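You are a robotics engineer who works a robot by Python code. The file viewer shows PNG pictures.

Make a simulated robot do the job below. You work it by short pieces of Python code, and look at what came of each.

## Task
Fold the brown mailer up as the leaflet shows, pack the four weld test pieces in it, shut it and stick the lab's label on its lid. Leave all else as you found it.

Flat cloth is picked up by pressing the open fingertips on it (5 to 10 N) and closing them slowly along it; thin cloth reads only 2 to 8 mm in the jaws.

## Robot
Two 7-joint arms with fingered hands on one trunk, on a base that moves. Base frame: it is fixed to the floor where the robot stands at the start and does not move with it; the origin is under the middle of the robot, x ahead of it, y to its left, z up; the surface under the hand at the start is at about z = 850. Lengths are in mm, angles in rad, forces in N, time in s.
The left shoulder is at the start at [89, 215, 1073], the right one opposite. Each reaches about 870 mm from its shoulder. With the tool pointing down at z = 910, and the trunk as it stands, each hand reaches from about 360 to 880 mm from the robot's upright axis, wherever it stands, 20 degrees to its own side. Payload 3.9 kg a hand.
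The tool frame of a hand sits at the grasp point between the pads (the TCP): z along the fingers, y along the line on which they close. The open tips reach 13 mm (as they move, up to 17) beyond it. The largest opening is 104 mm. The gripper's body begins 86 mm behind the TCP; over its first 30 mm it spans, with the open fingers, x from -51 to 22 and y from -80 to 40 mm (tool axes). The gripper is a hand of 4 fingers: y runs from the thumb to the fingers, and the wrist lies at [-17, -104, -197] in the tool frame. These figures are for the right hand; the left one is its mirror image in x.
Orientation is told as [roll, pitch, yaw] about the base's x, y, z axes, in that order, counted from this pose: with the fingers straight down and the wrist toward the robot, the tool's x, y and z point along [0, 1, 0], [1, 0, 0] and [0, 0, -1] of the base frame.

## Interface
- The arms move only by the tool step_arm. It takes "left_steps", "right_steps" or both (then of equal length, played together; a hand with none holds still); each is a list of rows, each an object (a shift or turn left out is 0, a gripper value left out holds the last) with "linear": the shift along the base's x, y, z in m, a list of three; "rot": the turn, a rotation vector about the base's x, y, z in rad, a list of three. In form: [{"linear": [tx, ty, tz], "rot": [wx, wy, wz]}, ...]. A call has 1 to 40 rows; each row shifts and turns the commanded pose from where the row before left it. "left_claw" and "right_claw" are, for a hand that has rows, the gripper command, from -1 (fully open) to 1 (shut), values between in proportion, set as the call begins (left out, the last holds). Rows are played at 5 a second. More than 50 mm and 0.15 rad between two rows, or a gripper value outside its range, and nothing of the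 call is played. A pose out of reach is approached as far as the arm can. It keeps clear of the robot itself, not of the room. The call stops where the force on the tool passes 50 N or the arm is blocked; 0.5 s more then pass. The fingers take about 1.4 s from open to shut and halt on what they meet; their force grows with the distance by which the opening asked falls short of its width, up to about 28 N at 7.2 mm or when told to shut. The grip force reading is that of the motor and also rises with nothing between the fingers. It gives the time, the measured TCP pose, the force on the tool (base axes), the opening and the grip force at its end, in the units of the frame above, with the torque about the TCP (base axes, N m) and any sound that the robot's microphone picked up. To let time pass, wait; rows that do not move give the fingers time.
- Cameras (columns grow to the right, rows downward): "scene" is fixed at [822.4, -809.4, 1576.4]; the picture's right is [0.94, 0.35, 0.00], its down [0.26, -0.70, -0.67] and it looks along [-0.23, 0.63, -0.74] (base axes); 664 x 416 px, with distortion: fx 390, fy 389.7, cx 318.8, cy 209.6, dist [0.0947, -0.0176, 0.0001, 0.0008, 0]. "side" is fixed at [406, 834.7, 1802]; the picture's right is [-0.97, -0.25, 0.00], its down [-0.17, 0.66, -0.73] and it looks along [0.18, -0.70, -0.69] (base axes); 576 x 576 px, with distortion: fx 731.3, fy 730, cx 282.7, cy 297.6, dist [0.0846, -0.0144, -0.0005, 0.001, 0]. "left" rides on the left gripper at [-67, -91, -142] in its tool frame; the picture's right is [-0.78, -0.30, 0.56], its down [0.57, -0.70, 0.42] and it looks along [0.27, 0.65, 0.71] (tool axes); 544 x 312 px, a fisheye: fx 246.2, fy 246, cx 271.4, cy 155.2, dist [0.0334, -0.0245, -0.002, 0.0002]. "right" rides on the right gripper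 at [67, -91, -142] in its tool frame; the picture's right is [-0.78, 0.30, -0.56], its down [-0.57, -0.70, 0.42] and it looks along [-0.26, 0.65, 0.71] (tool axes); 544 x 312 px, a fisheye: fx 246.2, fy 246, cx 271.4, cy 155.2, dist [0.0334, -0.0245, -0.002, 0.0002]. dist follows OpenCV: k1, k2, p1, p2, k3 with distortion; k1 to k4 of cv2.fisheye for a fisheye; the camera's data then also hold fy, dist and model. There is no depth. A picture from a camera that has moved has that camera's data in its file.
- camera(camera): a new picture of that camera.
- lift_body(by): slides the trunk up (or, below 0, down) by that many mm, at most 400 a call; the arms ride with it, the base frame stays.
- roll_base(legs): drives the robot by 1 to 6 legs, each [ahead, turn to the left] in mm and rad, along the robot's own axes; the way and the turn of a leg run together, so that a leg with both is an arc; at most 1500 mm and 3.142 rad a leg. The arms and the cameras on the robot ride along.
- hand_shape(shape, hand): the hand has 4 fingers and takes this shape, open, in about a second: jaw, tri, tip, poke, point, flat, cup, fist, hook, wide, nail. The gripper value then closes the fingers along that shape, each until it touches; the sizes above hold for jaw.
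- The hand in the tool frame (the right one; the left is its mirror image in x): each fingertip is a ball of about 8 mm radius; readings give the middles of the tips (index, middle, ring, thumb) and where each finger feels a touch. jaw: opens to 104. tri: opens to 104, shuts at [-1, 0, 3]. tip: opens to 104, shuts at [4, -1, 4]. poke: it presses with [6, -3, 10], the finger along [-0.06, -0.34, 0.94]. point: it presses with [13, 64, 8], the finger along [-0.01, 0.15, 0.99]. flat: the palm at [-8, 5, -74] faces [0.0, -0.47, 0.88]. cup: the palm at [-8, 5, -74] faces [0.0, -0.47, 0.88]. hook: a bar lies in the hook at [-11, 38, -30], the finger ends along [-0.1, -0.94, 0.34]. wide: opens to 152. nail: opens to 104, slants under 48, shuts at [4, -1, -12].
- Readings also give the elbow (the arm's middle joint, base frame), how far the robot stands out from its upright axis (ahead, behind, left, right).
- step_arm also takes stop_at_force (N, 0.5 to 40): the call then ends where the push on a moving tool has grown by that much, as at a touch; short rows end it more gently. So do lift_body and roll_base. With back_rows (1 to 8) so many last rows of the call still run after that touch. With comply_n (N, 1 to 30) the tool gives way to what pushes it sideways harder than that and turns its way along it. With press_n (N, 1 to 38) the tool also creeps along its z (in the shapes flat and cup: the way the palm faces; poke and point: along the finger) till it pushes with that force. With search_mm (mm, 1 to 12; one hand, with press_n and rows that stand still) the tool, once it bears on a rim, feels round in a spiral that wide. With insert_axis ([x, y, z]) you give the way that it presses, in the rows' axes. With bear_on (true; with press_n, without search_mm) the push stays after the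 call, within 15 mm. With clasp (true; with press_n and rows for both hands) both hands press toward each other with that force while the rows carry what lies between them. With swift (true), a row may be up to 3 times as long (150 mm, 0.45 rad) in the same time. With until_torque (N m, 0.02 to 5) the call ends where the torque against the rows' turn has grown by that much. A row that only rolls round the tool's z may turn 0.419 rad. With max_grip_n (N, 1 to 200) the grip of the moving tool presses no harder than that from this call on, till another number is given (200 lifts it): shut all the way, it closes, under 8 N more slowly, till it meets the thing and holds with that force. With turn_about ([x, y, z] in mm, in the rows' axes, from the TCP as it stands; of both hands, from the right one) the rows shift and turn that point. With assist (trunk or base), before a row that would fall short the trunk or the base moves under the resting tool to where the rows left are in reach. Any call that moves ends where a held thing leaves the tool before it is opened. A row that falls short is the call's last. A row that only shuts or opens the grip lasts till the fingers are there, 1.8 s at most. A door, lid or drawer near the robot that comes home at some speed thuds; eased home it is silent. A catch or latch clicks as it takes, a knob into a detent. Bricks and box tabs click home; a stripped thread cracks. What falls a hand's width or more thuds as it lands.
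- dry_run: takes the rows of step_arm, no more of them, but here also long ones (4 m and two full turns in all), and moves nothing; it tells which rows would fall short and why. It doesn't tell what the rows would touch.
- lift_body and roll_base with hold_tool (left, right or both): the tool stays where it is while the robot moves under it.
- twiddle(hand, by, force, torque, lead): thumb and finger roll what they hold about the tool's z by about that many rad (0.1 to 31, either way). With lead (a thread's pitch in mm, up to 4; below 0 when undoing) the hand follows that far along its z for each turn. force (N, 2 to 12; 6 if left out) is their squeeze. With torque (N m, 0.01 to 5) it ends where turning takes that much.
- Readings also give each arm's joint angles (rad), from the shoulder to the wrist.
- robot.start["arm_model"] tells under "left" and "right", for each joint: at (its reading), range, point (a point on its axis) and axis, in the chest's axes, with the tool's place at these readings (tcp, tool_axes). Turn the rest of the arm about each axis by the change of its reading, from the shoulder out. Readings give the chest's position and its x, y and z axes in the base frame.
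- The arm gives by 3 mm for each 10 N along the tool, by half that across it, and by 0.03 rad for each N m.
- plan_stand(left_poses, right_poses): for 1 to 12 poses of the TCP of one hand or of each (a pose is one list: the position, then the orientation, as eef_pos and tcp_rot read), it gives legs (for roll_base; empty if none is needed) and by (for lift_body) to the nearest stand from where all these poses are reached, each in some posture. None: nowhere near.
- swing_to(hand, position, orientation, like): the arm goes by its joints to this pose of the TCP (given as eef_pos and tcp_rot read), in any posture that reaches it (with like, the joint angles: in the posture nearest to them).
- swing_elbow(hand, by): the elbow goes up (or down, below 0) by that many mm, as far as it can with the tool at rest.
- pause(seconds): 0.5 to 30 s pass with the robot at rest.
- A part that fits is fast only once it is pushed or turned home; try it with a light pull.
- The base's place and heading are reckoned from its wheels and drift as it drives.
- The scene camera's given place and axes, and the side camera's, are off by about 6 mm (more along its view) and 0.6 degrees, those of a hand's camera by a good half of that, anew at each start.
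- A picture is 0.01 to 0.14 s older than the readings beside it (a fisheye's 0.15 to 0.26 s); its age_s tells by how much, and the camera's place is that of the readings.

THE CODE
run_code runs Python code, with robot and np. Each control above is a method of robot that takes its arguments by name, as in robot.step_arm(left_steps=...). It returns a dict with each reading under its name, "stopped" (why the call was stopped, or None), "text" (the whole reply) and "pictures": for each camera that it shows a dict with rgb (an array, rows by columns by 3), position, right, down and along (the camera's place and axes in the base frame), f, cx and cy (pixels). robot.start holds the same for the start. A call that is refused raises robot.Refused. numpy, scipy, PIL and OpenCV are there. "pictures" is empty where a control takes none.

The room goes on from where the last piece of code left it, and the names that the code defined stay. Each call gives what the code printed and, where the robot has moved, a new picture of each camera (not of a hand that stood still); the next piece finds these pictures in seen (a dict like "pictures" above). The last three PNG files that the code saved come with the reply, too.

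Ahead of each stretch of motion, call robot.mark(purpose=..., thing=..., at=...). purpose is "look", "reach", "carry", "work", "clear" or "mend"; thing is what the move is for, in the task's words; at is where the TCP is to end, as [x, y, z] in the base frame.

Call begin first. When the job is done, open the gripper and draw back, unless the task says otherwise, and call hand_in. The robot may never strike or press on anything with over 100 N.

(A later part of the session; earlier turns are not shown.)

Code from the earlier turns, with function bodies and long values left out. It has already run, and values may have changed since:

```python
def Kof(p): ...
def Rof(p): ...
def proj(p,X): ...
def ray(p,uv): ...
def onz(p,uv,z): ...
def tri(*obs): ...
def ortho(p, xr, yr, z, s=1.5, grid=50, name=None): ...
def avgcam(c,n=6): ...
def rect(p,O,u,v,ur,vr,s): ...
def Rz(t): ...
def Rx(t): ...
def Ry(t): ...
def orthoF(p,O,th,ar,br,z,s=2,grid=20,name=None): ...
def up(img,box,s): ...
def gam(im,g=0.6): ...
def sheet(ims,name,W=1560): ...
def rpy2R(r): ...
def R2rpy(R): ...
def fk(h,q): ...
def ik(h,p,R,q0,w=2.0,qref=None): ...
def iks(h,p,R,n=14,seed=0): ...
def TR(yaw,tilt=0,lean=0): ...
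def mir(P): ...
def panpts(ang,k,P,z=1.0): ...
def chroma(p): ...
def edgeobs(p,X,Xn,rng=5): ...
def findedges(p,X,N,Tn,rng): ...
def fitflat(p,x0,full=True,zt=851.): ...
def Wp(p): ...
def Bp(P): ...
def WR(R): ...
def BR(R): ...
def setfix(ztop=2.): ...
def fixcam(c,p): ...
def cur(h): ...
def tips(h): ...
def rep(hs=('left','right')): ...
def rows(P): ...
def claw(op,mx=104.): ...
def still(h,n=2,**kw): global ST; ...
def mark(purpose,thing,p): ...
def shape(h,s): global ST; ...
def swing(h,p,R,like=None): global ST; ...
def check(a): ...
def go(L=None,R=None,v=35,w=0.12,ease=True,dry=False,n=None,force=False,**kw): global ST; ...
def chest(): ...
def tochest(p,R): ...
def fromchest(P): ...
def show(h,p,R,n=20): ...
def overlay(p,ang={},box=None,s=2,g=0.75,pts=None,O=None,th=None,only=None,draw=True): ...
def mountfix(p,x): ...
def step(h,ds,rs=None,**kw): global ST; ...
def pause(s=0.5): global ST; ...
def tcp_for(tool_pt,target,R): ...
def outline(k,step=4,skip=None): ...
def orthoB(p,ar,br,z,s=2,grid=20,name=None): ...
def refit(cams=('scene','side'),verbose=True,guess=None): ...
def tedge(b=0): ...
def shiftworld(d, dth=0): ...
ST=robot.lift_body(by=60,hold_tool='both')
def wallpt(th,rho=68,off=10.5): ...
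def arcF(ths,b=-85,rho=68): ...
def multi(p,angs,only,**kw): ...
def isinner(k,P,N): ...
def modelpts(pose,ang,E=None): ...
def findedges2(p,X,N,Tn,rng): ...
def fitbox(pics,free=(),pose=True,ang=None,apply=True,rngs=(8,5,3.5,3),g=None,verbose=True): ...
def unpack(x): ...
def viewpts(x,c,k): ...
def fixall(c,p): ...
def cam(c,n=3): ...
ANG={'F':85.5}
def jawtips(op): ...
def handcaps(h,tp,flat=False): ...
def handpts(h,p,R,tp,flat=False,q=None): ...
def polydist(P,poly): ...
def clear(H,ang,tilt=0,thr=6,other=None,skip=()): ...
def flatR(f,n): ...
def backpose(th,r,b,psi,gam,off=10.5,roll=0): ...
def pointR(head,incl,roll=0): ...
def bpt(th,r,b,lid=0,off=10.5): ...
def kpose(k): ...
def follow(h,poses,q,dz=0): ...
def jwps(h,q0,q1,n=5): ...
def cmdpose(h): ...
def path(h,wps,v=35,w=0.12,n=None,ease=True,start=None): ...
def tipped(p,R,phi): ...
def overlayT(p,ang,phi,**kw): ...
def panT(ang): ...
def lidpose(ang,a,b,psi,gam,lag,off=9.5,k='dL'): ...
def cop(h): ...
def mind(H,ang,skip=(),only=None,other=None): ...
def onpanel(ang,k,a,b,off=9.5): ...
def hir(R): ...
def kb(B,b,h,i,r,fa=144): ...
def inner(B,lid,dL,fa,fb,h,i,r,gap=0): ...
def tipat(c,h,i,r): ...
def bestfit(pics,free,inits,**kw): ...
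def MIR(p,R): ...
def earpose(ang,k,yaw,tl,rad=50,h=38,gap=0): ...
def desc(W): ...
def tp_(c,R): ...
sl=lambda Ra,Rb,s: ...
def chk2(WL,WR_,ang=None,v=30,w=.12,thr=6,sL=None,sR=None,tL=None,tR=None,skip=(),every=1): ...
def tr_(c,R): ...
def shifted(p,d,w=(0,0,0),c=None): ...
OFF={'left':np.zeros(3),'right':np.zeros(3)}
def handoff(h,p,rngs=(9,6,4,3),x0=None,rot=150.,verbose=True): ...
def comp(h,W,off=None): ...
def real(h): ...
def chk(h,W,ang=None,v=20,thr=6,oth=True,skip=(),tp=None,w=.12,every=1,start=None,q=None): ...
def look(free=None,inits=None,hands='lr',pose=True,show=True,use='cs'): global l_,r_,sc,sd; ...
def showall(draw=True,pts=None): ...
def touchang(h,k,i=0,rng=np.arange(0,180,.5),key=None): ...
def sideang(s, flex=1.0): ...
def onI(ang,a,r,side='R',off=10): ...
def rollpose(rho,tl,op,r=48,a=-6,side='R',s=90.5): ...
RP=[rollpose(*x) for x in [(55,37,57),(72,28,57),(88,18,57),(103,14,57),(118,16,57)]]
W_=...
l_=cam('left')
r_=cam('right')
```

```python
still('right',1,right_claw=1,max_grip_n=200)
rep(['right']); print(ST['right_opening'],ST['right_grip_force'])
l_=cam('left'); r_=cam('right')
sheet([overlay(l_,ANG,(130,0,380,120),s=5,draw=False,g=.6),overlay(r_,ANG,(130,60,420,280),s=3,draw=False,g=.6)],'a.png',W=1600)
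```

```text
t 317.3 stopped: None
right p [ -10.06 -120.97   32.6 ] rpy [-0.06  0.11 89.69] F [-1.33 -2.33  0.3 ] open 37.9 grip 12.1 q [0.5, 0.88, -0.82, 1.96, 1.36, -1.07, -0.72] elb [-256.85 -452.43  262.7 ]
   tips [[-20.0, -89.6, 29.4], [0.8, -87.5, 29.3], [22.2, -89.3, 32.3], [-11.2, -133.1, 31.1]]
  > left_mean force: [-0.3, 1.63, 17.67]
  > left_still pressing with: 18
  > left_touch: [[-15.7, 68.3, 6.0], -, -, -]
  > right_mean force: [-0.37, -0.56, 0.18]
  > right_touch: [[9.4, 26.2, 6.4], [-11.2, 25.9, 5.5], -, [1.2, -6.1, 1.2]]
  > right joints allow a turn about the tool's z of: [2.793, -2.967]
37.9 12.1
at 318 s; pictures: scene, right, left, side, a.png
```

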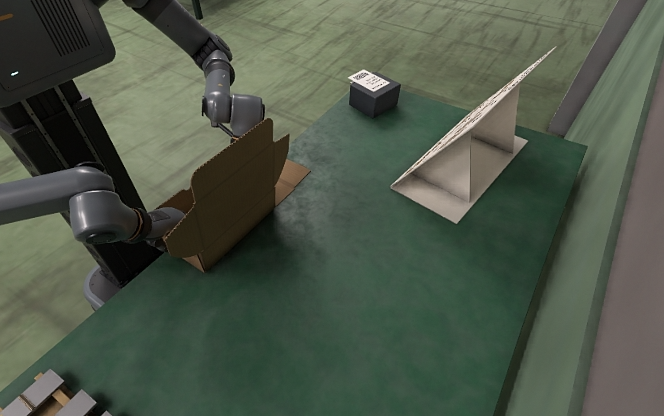

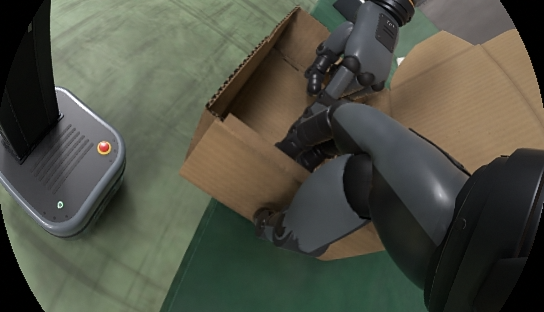

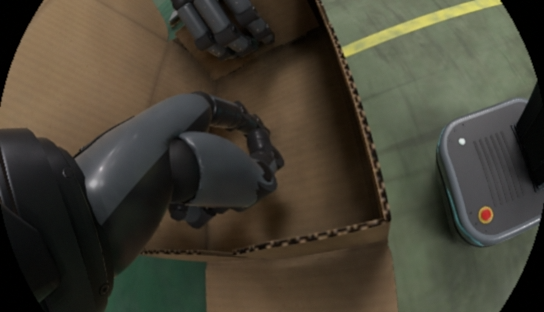

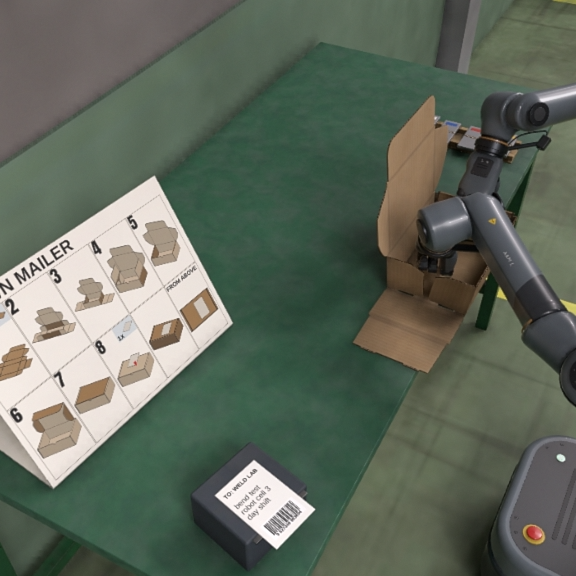

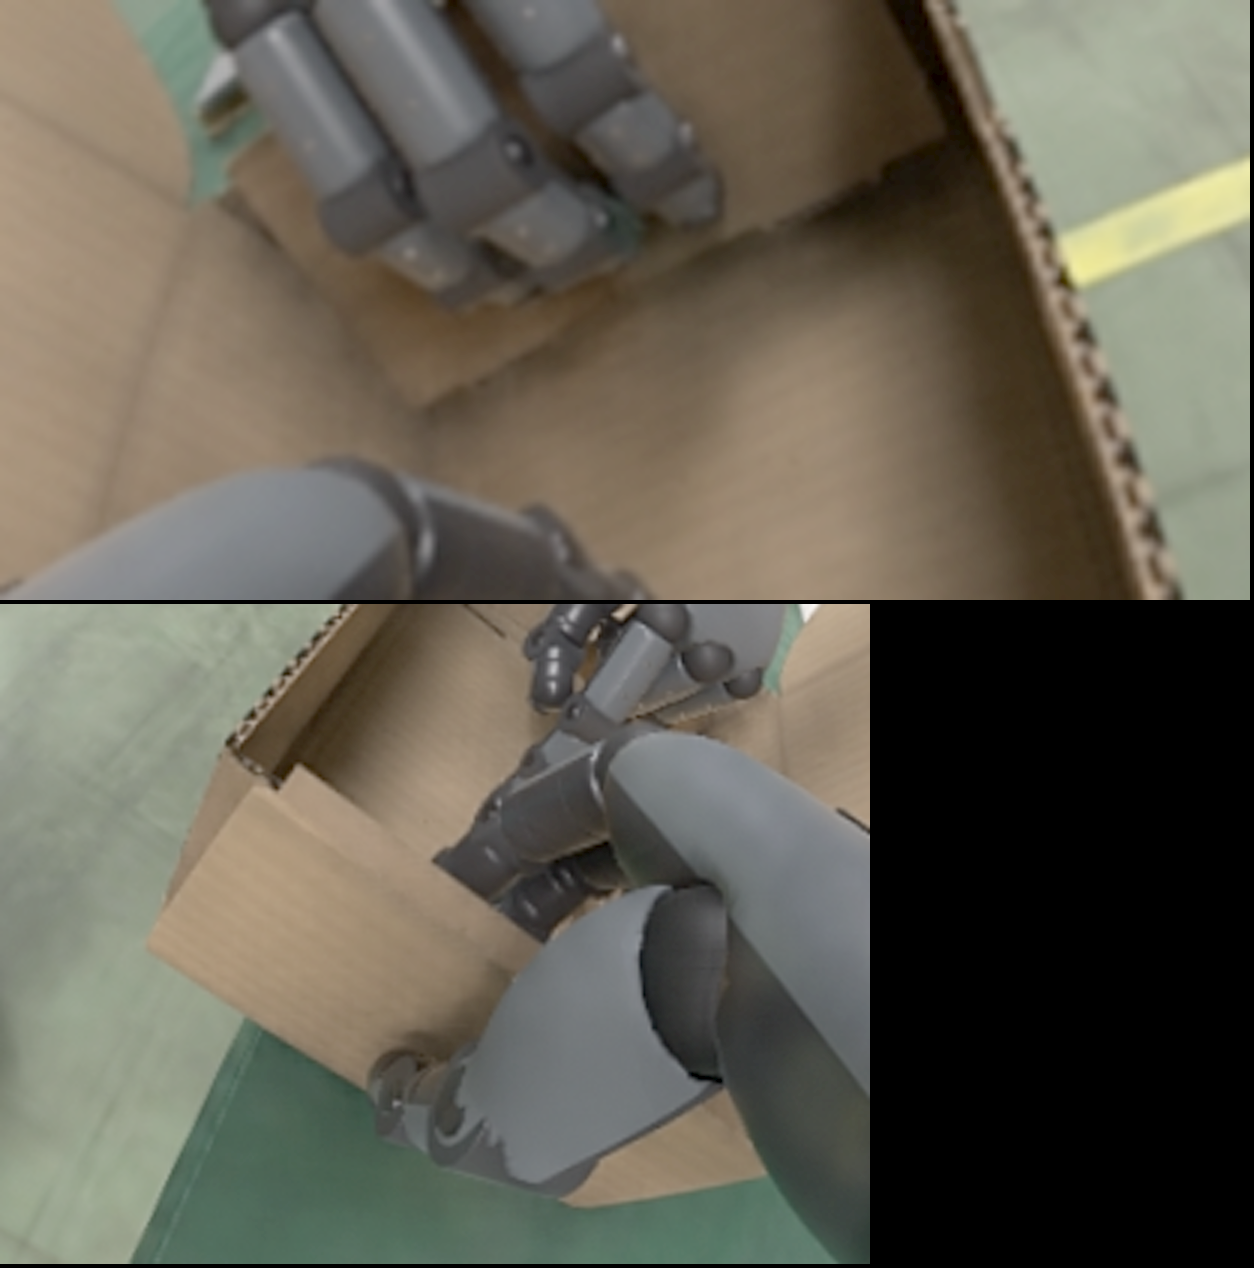

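```python
pause(1.0)
rep(['right']); print(ST['right_opening'],ST['right_grip_force'],ST['right_fingertips'],ST['right_torque'])
l_=cam('left'); r_=cam('right'); sc=cam('scene'); sd=cam('side')
l_=handoff('left',l_,rot=400)
sheet([overlay(l_,{**ANG,'TR':t,'IR':i,'SR':90},(170,0,350,110),s=4.2,only=['IR','base'],g=.6) for t,i in ((80,80),(90,70),(84,84),(90,90))],'a.png',W=1600)
```

```text
t 320.0 stopped: None
right p [ -10.61 -127.34   31.5 ] rpy [-0.17  0.34 89.58] F [ -0.43 -11.    -0.3 ] open 20.4 grip 27.7 q [0.5, 0.89, -0.82, 1.96, 1.36, -1.08, -0.72] elb [-257.59 -458.85  265.4 ]
   tips [[-19.8, -105.5, 29.5], [1.3, -104.2, 28.4], [21.2, -105.7, 31.4], [-10.6, -131.1, 30.6]]
  > left_mean force: [1.26, 3.42, 18.53]
  > left_still pressing with: 18
  > left_touch: [[-15.4, 67.1, 6.5], -, -, -]
  > right_mean force: [-3.7, -10.68, 0.1]
  > right_touch: [[9.3, 16.0, 4.0], [-11.4, 16.0, 3.9], [-30.8, 15.9, 1.3], [0.5, 0.8, 0.6]]
20.4 27.7 [[9.4, 21.8, 1.8], [-11.7, 23.2, 3.0], [-31.6, 21.9, 0.1], [0.0, -3.8, 0.9]] [-0.08, 0.0, 0.0]
left real-read [-0.4  1.8 -3.8] [-0.41 -2.17 -0.  ] med 0.14 97
at 320 s; pictures: scene, right, side, a.png
```

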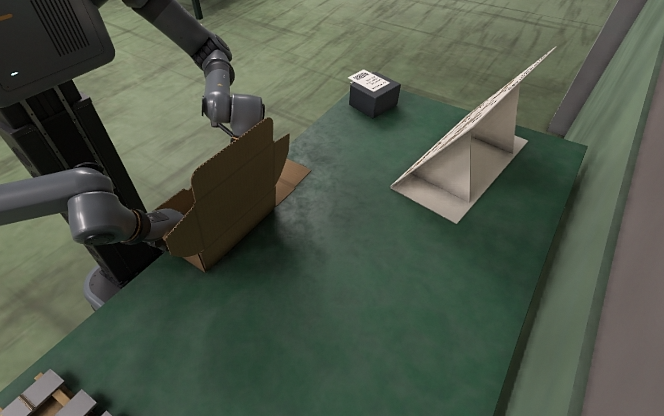

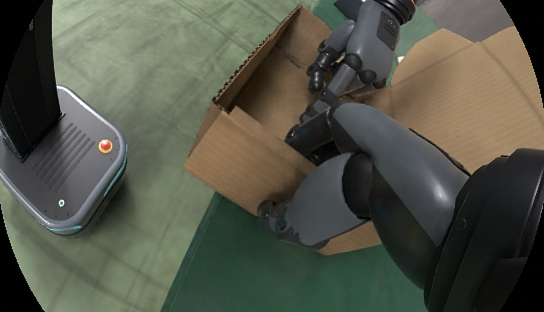

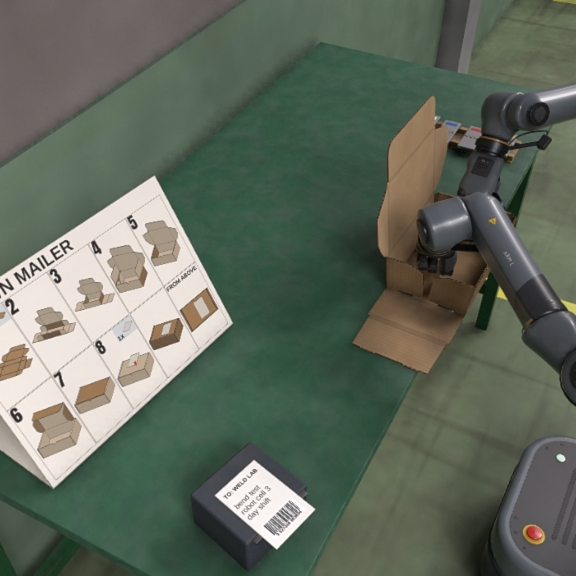

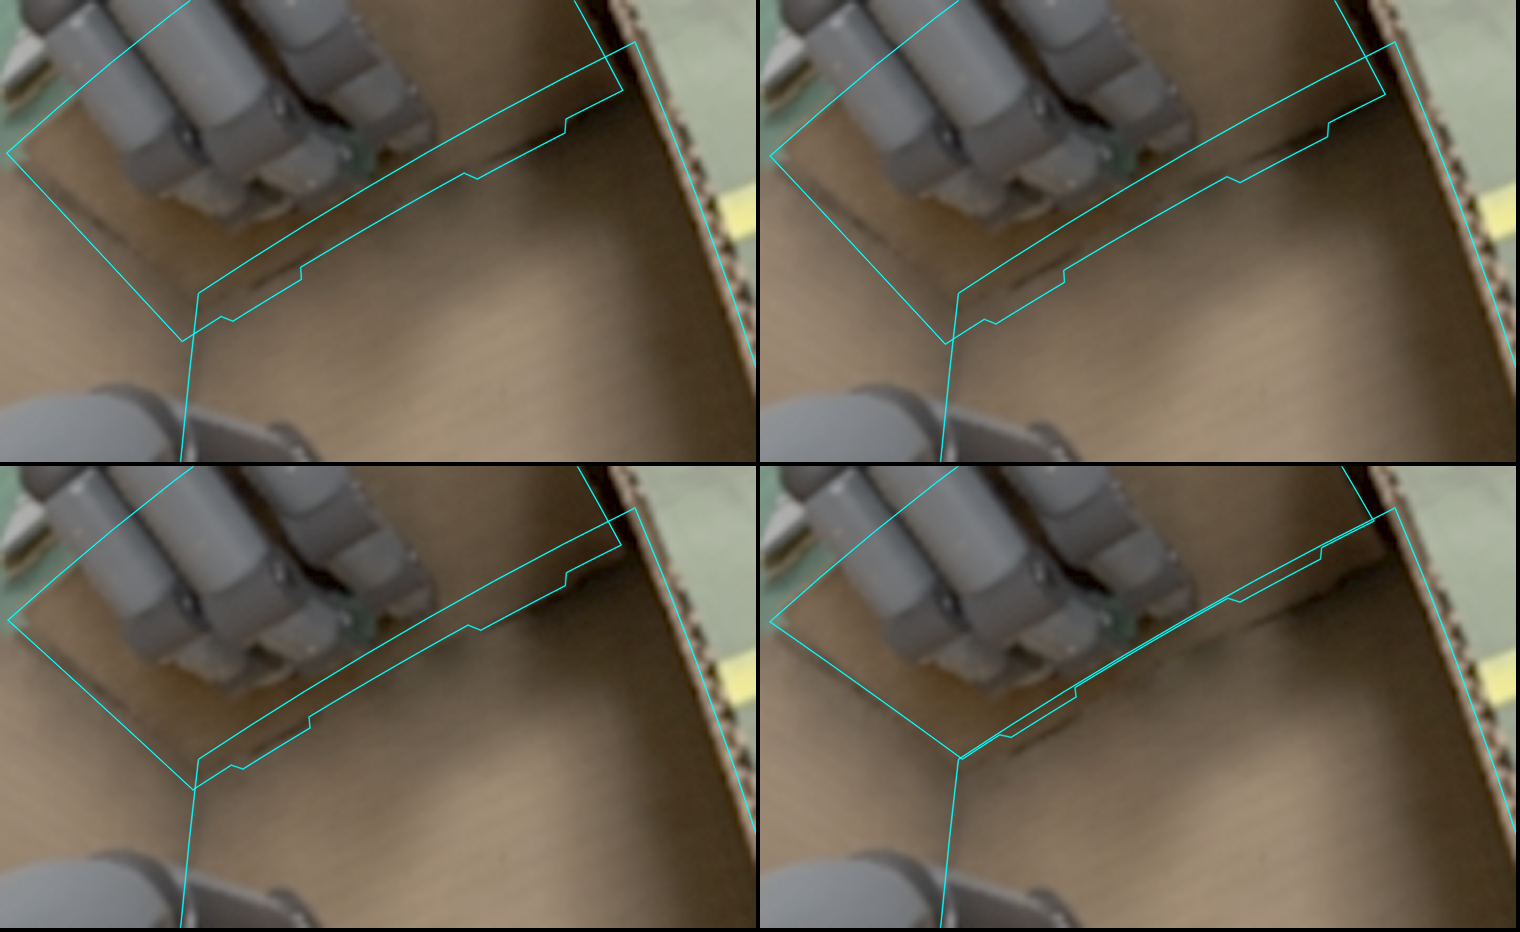

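```python
print(ST['text'])
l_=cam('left',8); r_=cam('right',8); sd=cam('side',6)
sheet([overlay(l_,ANG,(190,0,340,100),s=9,draw=False,g=.55),overlay(r_,ANG,(170,60,300,190),s=5,draw=False,g=.7)],'a.png',W=1600)
```

```text
clock: 320.0
left_eef_pos: [395.5, -236.0, 865.4]
left_tcp_rot: [0.0, 0.096, -1.483]
left_ft_force: [1.0, 4.2, 18.4]
left_mean force: [1.26, 3.42, 18.53]
left_still pressing with: 18
left_torque: [-1.23, 0.18, 0.04]
left_opening: 95.7
left_grip_force: 0.1
left_shape: point
left_fingertips: [[-12.6, 61.2, -0.4], [11.1, -6.9, -56.2], [29.8, -9.7, -60.9], [-18.4, 30.1, -25.3]]
left_touch: [[-15.4, 67.1, 6.5], -, -, -]
left_joint angles: [0.22, 0.63, -0.564, 1.979, 0.906, -1.267, -0.469]
left_elbow: [164.0, 103.6, 1040.0]
right_eef_pos: [335.6, -427.8, 881.7]
right_tcp_rot: [-0.003, 0.006, 1.298]
right_ft_force: [-3.3, -10.5, -0.3]
right_mean force: [-3.7, -10.68, 0.1]
right_torque: [-0.08, 0.0, 0.0]
right_opening: 20.4
right_grip_force: 27.7
right_shape: jaw
right_fingertips: [[9.4, 21.8, 1.8], [-11.7, 23.2, 3.0], [-31.6, 21.9, 0.1], [0.0, -3.8, 0.9]]
right_touch: [[9.3, 16.0, 4.0], [-11.4, 16.0, 3.9], [-30.8, 15.9, 1.3], [0.5, 0.8, 0.6]]
right_joint angles: [0.499, 0.888, -0.817, 1.958, 1.365, -1.075, -0.719]
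right_elbow: [10.3, -682.9, 1115.6]
trunk travel left (down, up): [-727.0, 213.0]
robot x, y, heading: [-89.7, -219.3, -0.266]
stands out: [532.0, 242.0, 453.0, 499.0]
chest position: [-92.3, -218.6, 1274.1]
chest axes: [[0.9651, -0.262, 0.0018], [0.262, 0.9651, 0.0015], [-0.0021, -0.0009, 1.0]]
at 320 s; pictures: a.png
```

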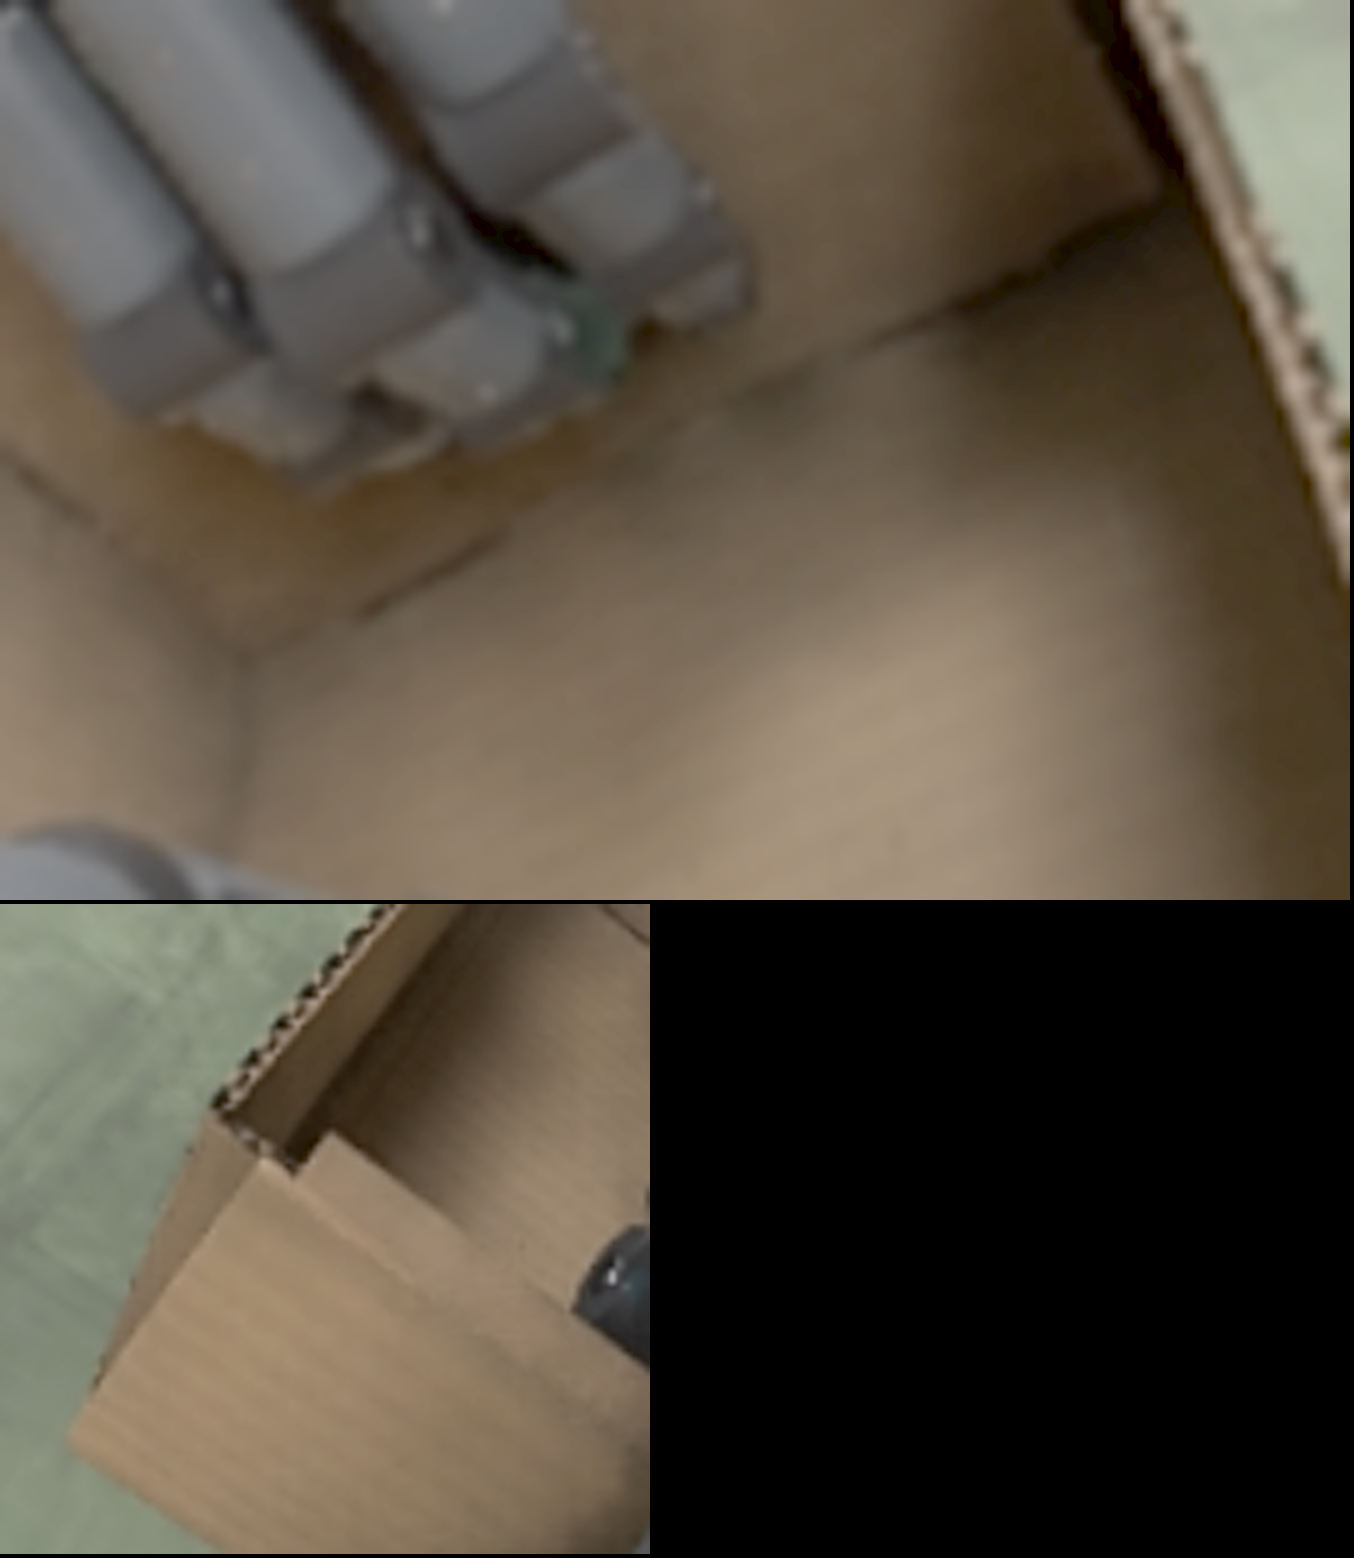

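```python
mark('work','right inner side panel of the mailer',cur('right')[0]+[0,-5,0])
step('right',[[0,-3,0]]*4+[[0,0,0]]*4)
rep(['right']); print(ST['right_opening'],ST['right_grip_force'],ST['right_fingertips'],ST['right_torque'])
l_=cam('left',8); r_=cam('right',8)
sheet([overlay(l_,ANG,(190,0,340,100),s=9,draw=False,g=.55),overlay(r_,ANG,(170,60,300,190),s=5,draw=False,g=.7)],'a.png',W=1600)
```

```text
t 322.1 stopped: None
right p [  -9.26 -133.81   32.2 ] rpy [ 0.06  0.17 89.98] F [-0.78  1.34 -1.  ] open 17.9 grip 28.0 q [0.49, 0.91, -0.8, 1.96, 1.39, -1.08, -0.75] elb [-263.57 -460.47  266.8 ]
   tips [[-17.7, -111.2, 28.6], [2.4, -110.6, 29.1], [21.1, -110.2, 32.3], [-9.3, -134.7, 32.3]]
  > left_mean force: [0.03, 2.83, 16.98]
  > left_still pressing with: 18
  > left_touch: [[-15.9, 70.0, 4.8], -, -, -]
  > right_mean force: [0.21, 0.87, 0.05]
  > right_touch: [[9.2, 18.6, 4.1], [-10.7, 17.1, 4.0], [-30.1, 16.8, 0.2], [0.5, 5.4, 0.0]]
  > right joints allow a turn about the tool's z of: [2.793, -2.967]
17.9 28.0 [[8.4, 22.6, 3.5], [-11.7, 23.2, 3.0], [-30.4, 23.6, -0.2], [0.0, -0.9, -0.1]] [-0.01, 0.03, 0.06]
at 322 s; pictures: scene, right, left, side, a.png
```

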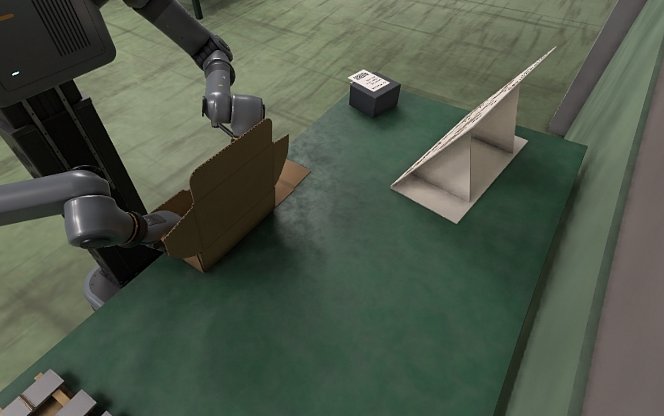

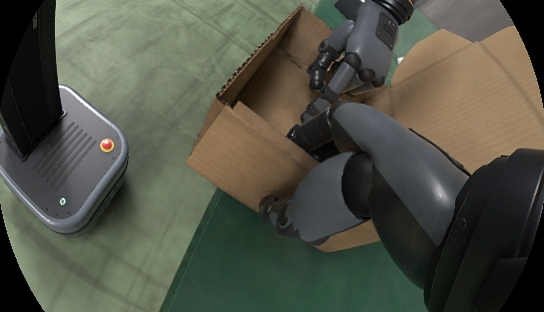

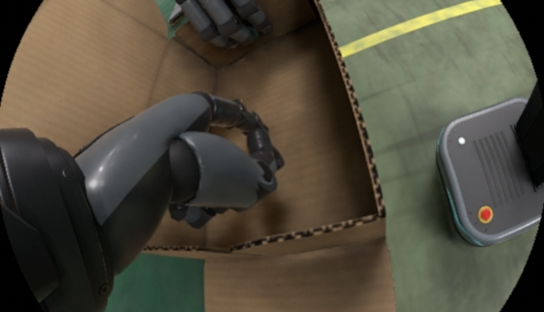

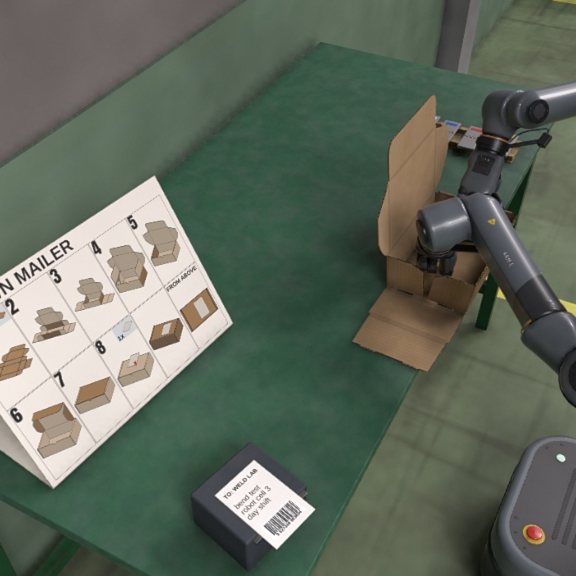

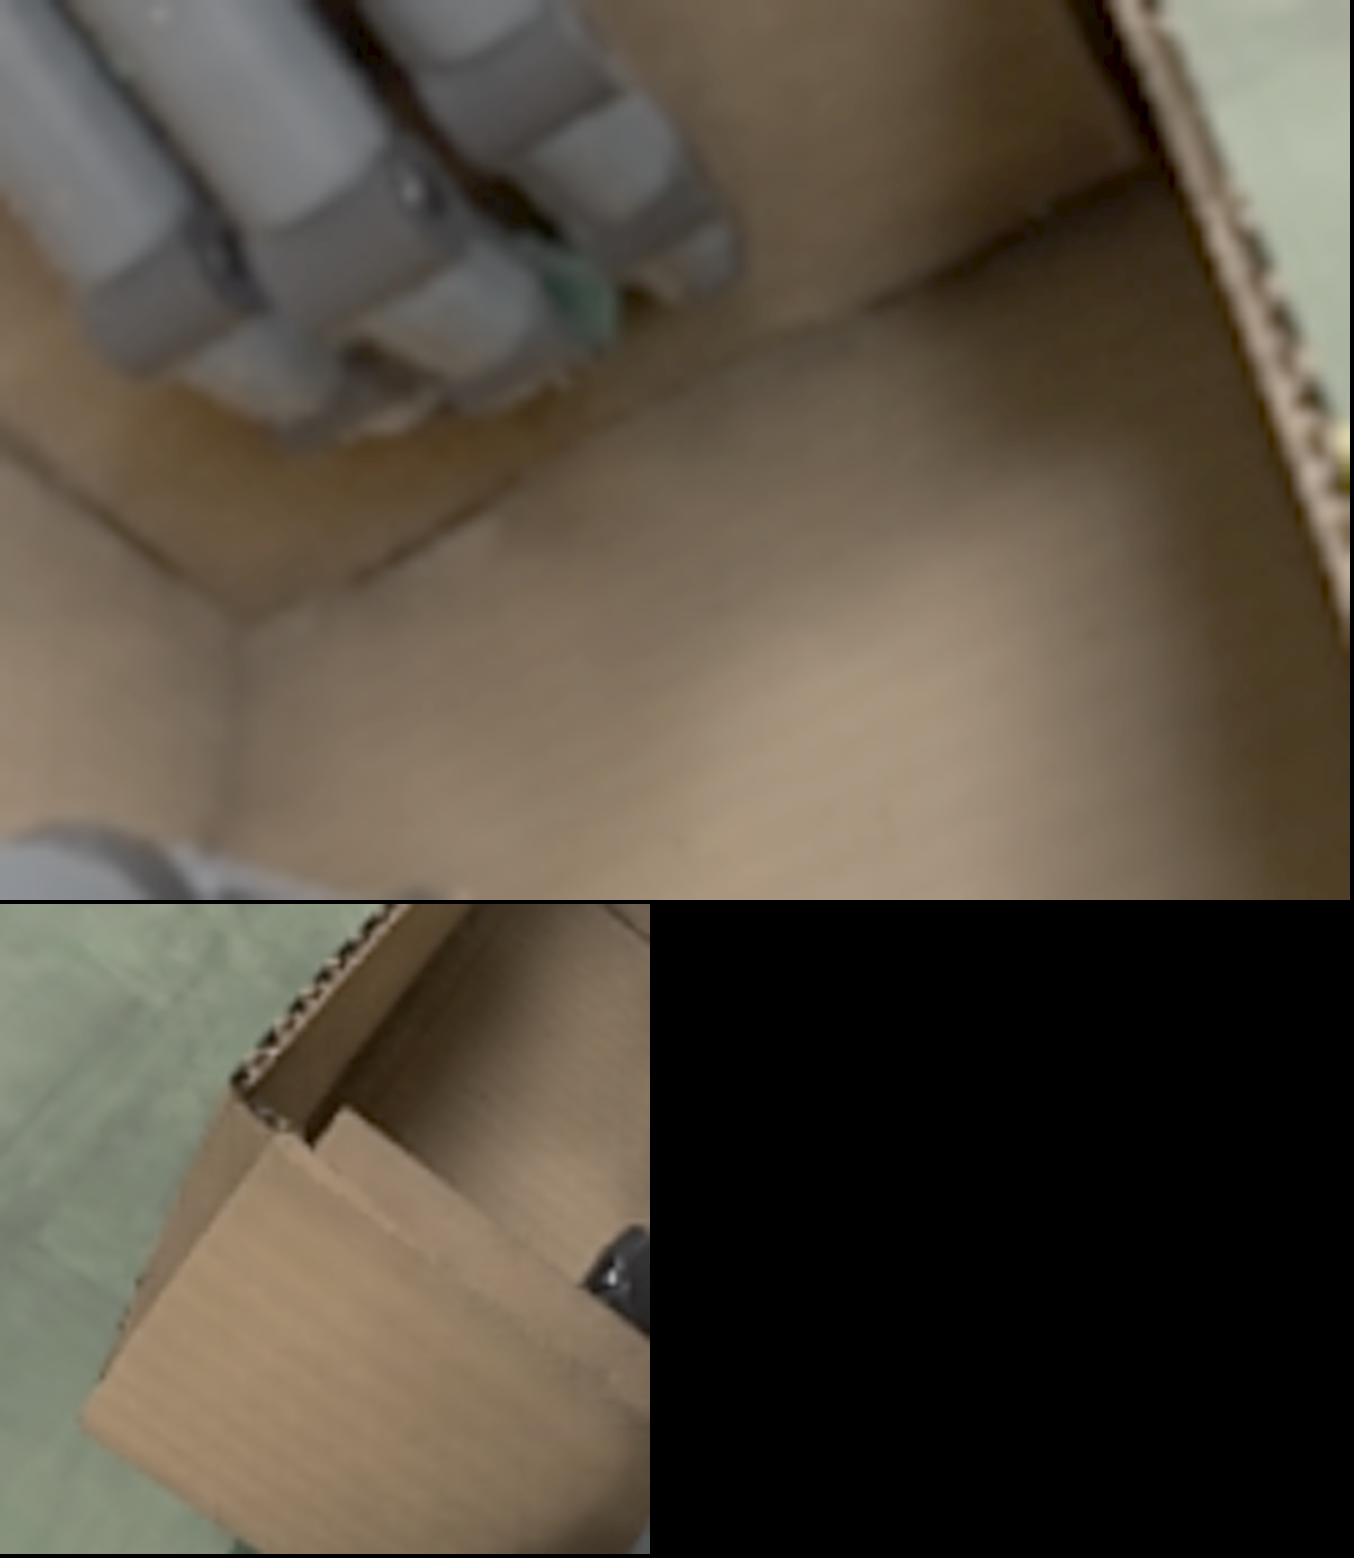

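```python
step('right',[[0,-2,0]]*3+[[0,0,0]]*4)
rep(['right']); print(ST['right_opening'],ST['right_grip_force'],ST['right_fingertips'],ST['right_torque'])
l_=cam('left',8); r_=cam('right',8)
sheet([overlay(l_,ANG,(190,0,340,100),s=9,draw=False,g=.55),overlay(r_,ANG,(170,60,300,190),s=5,draw=False,g=.7)],'a.png',W=1600)
```

```text
t 323.6 stopped: None
right p [ -11.09 -137.     32.6 ] rpy [-0.06  0.11 90.15] F [-0.42  4.96  0.  ] open 17.7 grip 28.1 q [0.48, 0.92, -0.8, 1.96, 1.4, -1.07, -0.76] elb [-260.84 -462.11  270.7 ]
   tips [[-20.2, -113.9, 29.6], [0.6, -113.8, 29.6], [19.2, -113.3, 32.8], [-11.4, -137.2, 31.9]]
  > left_mean force: [-1.3, -0.99, 16.68]
  > left_still pressing with: 18
  > left_touch: [[-15.8, 70.9, 4.0], -, -, -]
  > right_mean force: [1.45, 5.04, 0.07]
  > right_touch: [[8.7, 17.8, 3.9], [-11.2, 17.5, 4.5], [-31.3, 18.5, 0.1], [0.1, 5.3, 0.2]]
  > right joints allow a turn about the tool's z of: [2.793, -2.967]
17.7 28.1 [[9.1, 23.1, 2.9], [-11.7, 23.2, 3.0], [-30.4, 23.6, -0.2], [0.3, -0.2, 0.7]] [-0.03, -0.02, 0.15]
at 324 s; pictures: scene, right, side, a.png
```

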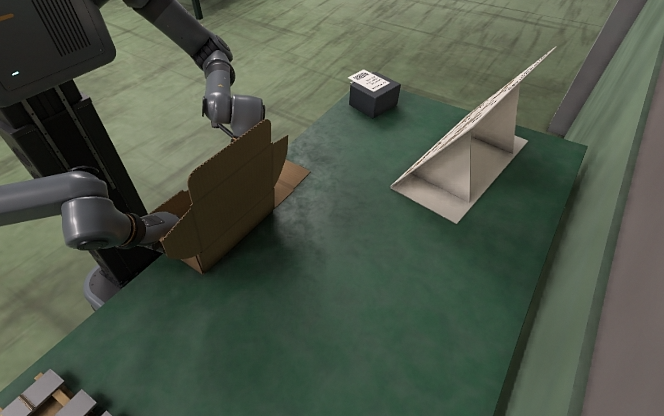

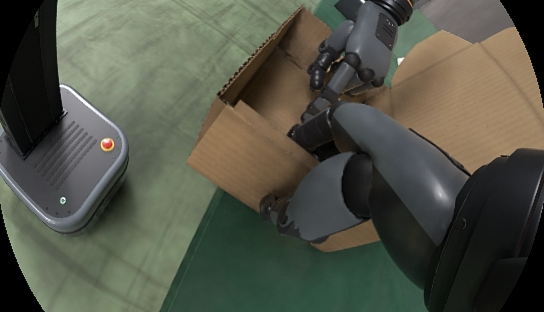

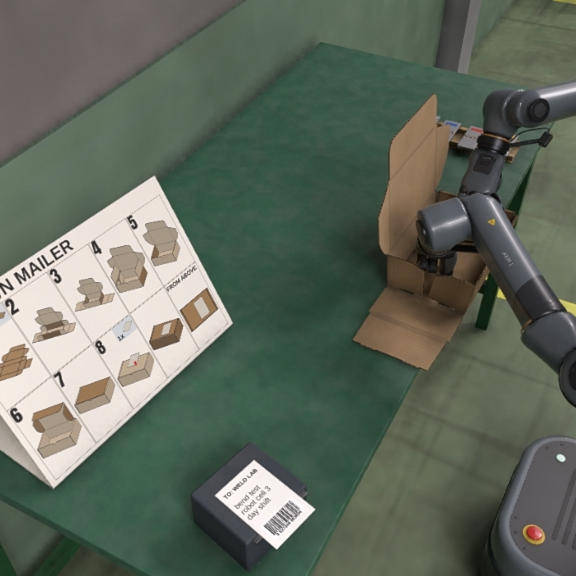

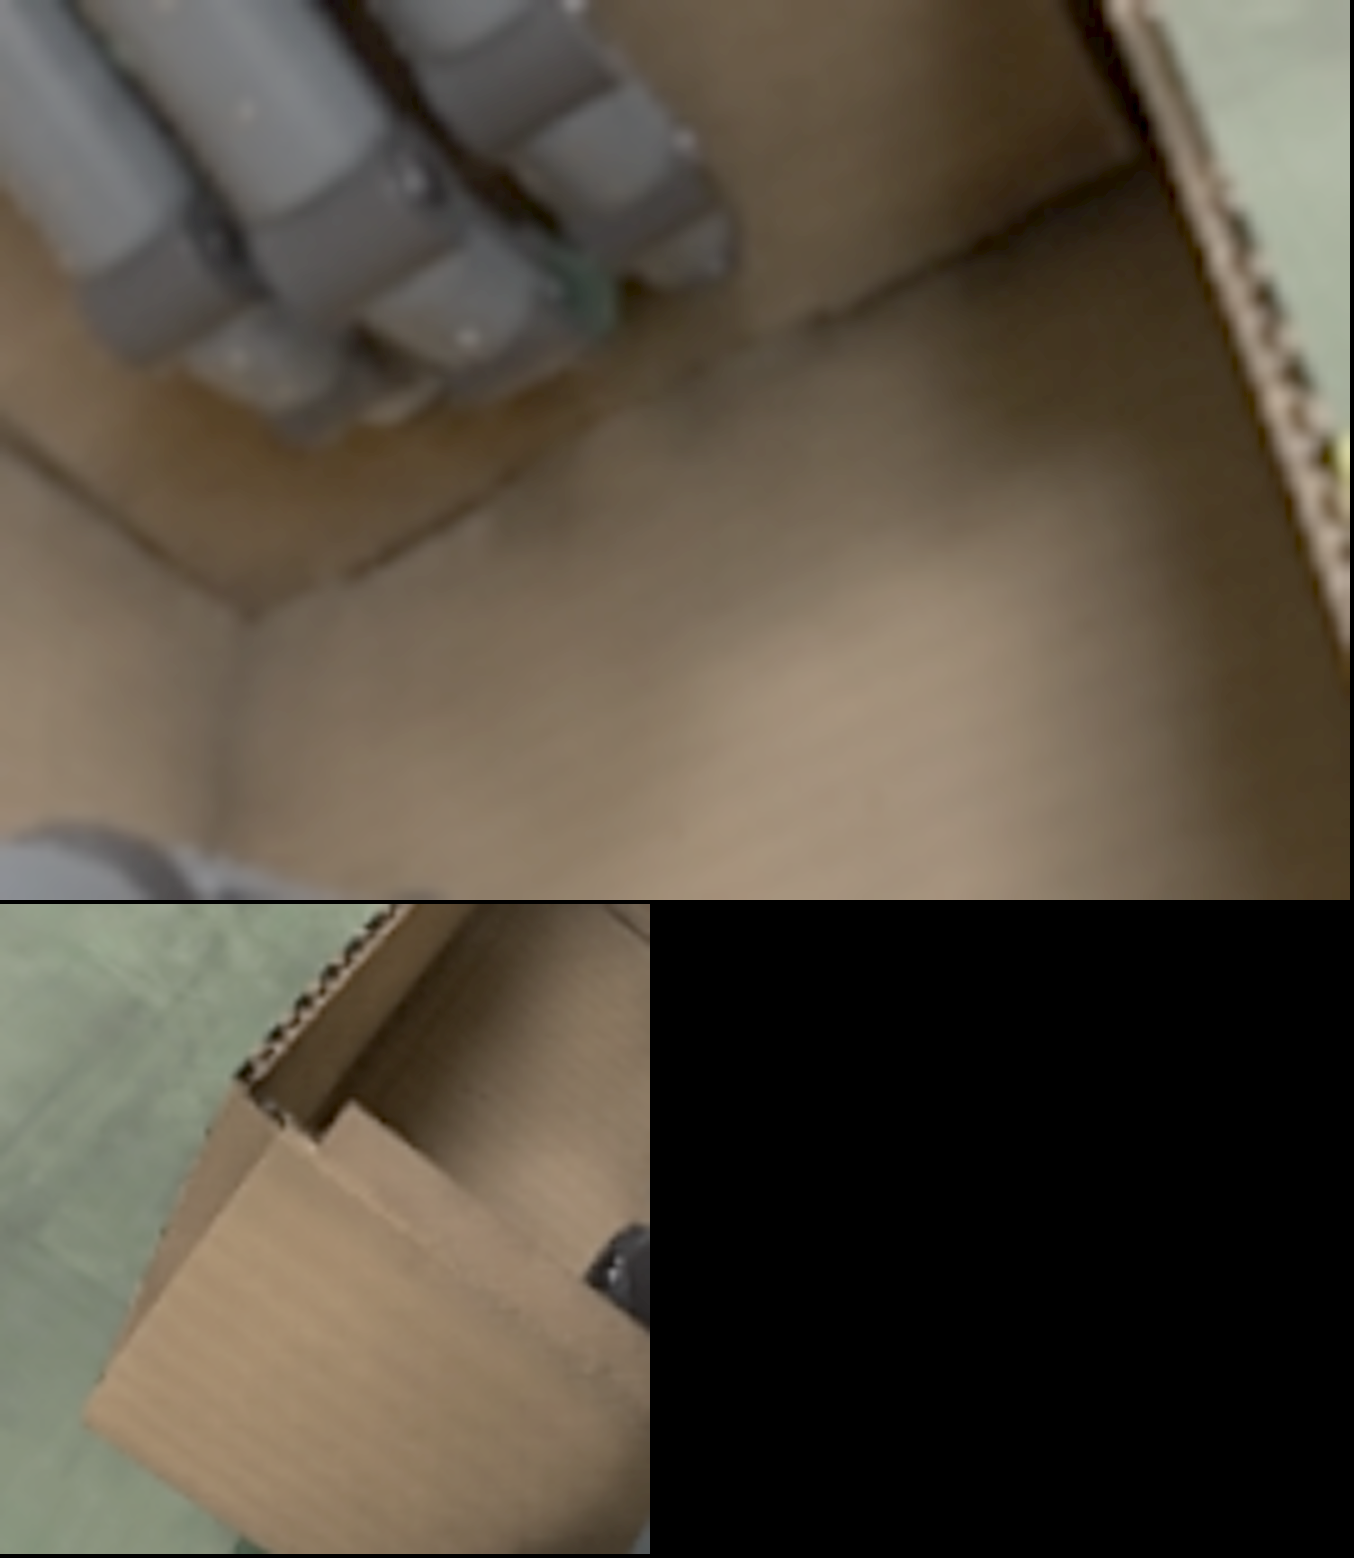

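```python
sc=cam('scene',6); sd=cam('side',6); ANG.update(SR=90,TR=88,IR=88,F=82.5)
fitbox([sc,sd],['B','SR'])
l0=cam('left',10); r0=cam('right',10)
r2=handoff('right',r0,rot=300); fitbox([r2],['F','SR'],pose=False)
l2=handoff('left',l0,rot=300)
print(real('right')[0],[real('right')[0]+real('right')[1]@np.array(t) for t in ST['right_touch']])
ia=orthoB(l2,(-85,85),(-135,-70),2,s=8,grid=10)
ib=orthoB(l2,(-85,85),(70,200),2,s=4,grid=10)
sheet([gam(np.array(ia),.6),np.array(ib),overlay(l2,ANG,s=1.4,g=.6)],'a.png',W=1600)
print(np.array(ia).shape)
```

```text
pose [ 1.33 -4.95] -0.28 deg; {'B': (83.3, 0.1), 'SR': (88.6, 0.9)} med 0.25 n 403 {'B': 15, 'SR': 19}
right real-read [7.2 3.9 2.6] [ 0.26 -1.23 -0.33] med 0.24 177
pose [-0. -0.] -0.0 deg; {'F': (82.6, 0.1), 'SR': (89.3, 0.3)} med 0.18 n 172 {'F': 54, 'SR': 33}
left real-read [ 1.1  2.2 -2.2] [-0.33 -1.12  0.93] med 0.22 142
[  -4.61 -128.2    35.16] [array([ -13.44, -110.47,   31.21]), array([   6.46, -110.62,   30.63]), array([  26.55, -109.46,   35.05]), array([  -4.75, -122.9 ,   34.95])]
(1360, 520, 3)
at 324 s; pictures: a.png
```

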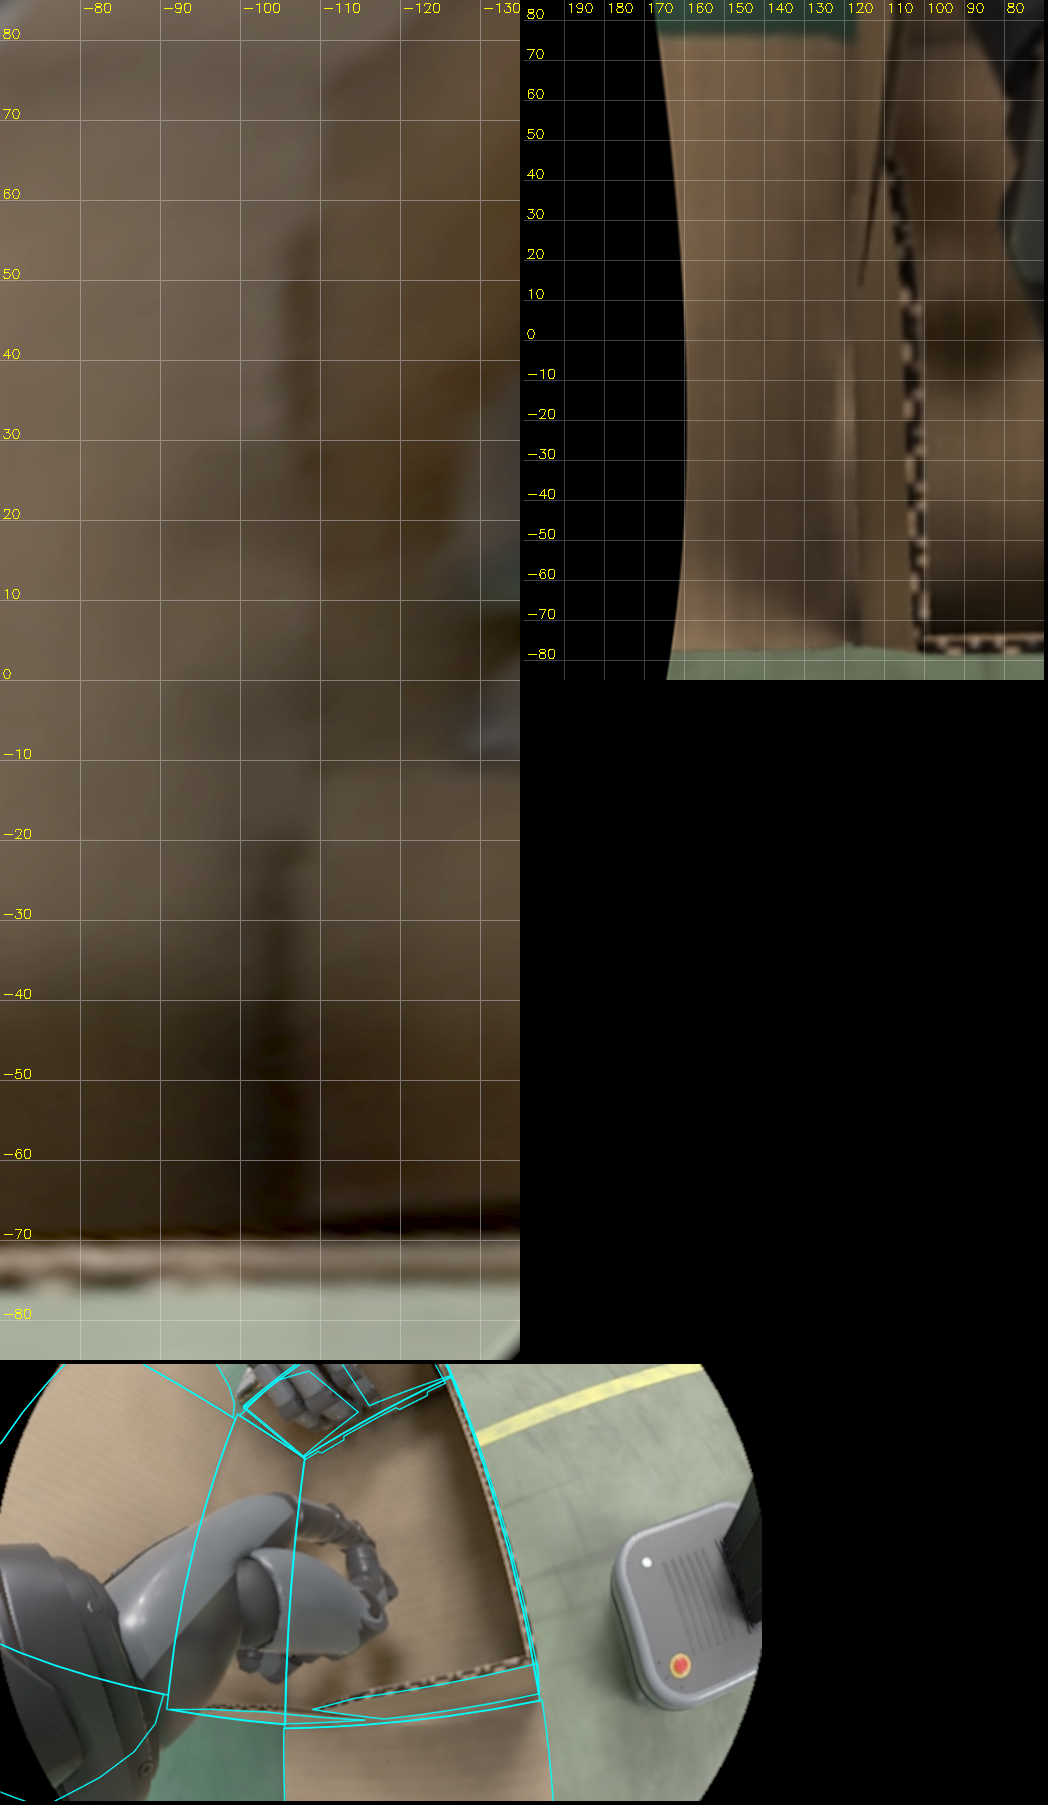

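```python
mark('clear','right side wall of the mailer',cur('right')[0]+[0,10,0])
step('right',[[0,5,0]]*3+[[0,0,0]]*2,right_claw=claw(34))
rep(['right']); print(ST['right_opening'],ST['right_grip_force'],ST['right_fingertips'],ST['right_torque'])
l_=cam('left',8); r_=cam('right',8)
sheet([overlay(l_,ANG,(190,0,340,100),s=9,draw=False,g=.55),overlay(r_,ANG,(170,60,300,190),s=5,draw=False,g=.7)],'a.png',W=1600)
```

```text
t 325.8 stopped: None
right p [ -11.11 -116.89   32.9 ] rpy [ 0.    0.11 90.09] F [ 0.34  1.03 -0.5 ] open 38.0 grip 0.1 q [0.5, 0.89, -0.82, 1.96, 1.37, -1.08, -0.72] elb [-254.15 -451.97  264.7 ]
   tips [[-19.9, -89.8, 29.1], [-0.4, -90.6, 29.4], [21.0, -91.0, 32.4], [-12.3, -142.6, 29.1]]
  > left_mean force: [-0.46, -4.61, 16.94]
  > left_still pressing with: 18
  > left_touch: [[-16.0, 68.8, 5.1], -, -, -]
  > right_mean force: [-0.03, 0.2, 0.33]
  > right_touch: [-, [-10.9, 20.5, 6.5], -, -]
  > right joints allow a turn about the tool's z of: [2.793, -2.967]
38.0 0.1 [[8.7, 27.1, 3.7], [-10.8, 26.3, 3.4], [-32.1, 25.8, 0.4], [1.2, -25.7, 3.9]] [0.0, 0.03, 0.0]
at 326 s; pictures: scene, right, left, side, a.png
```

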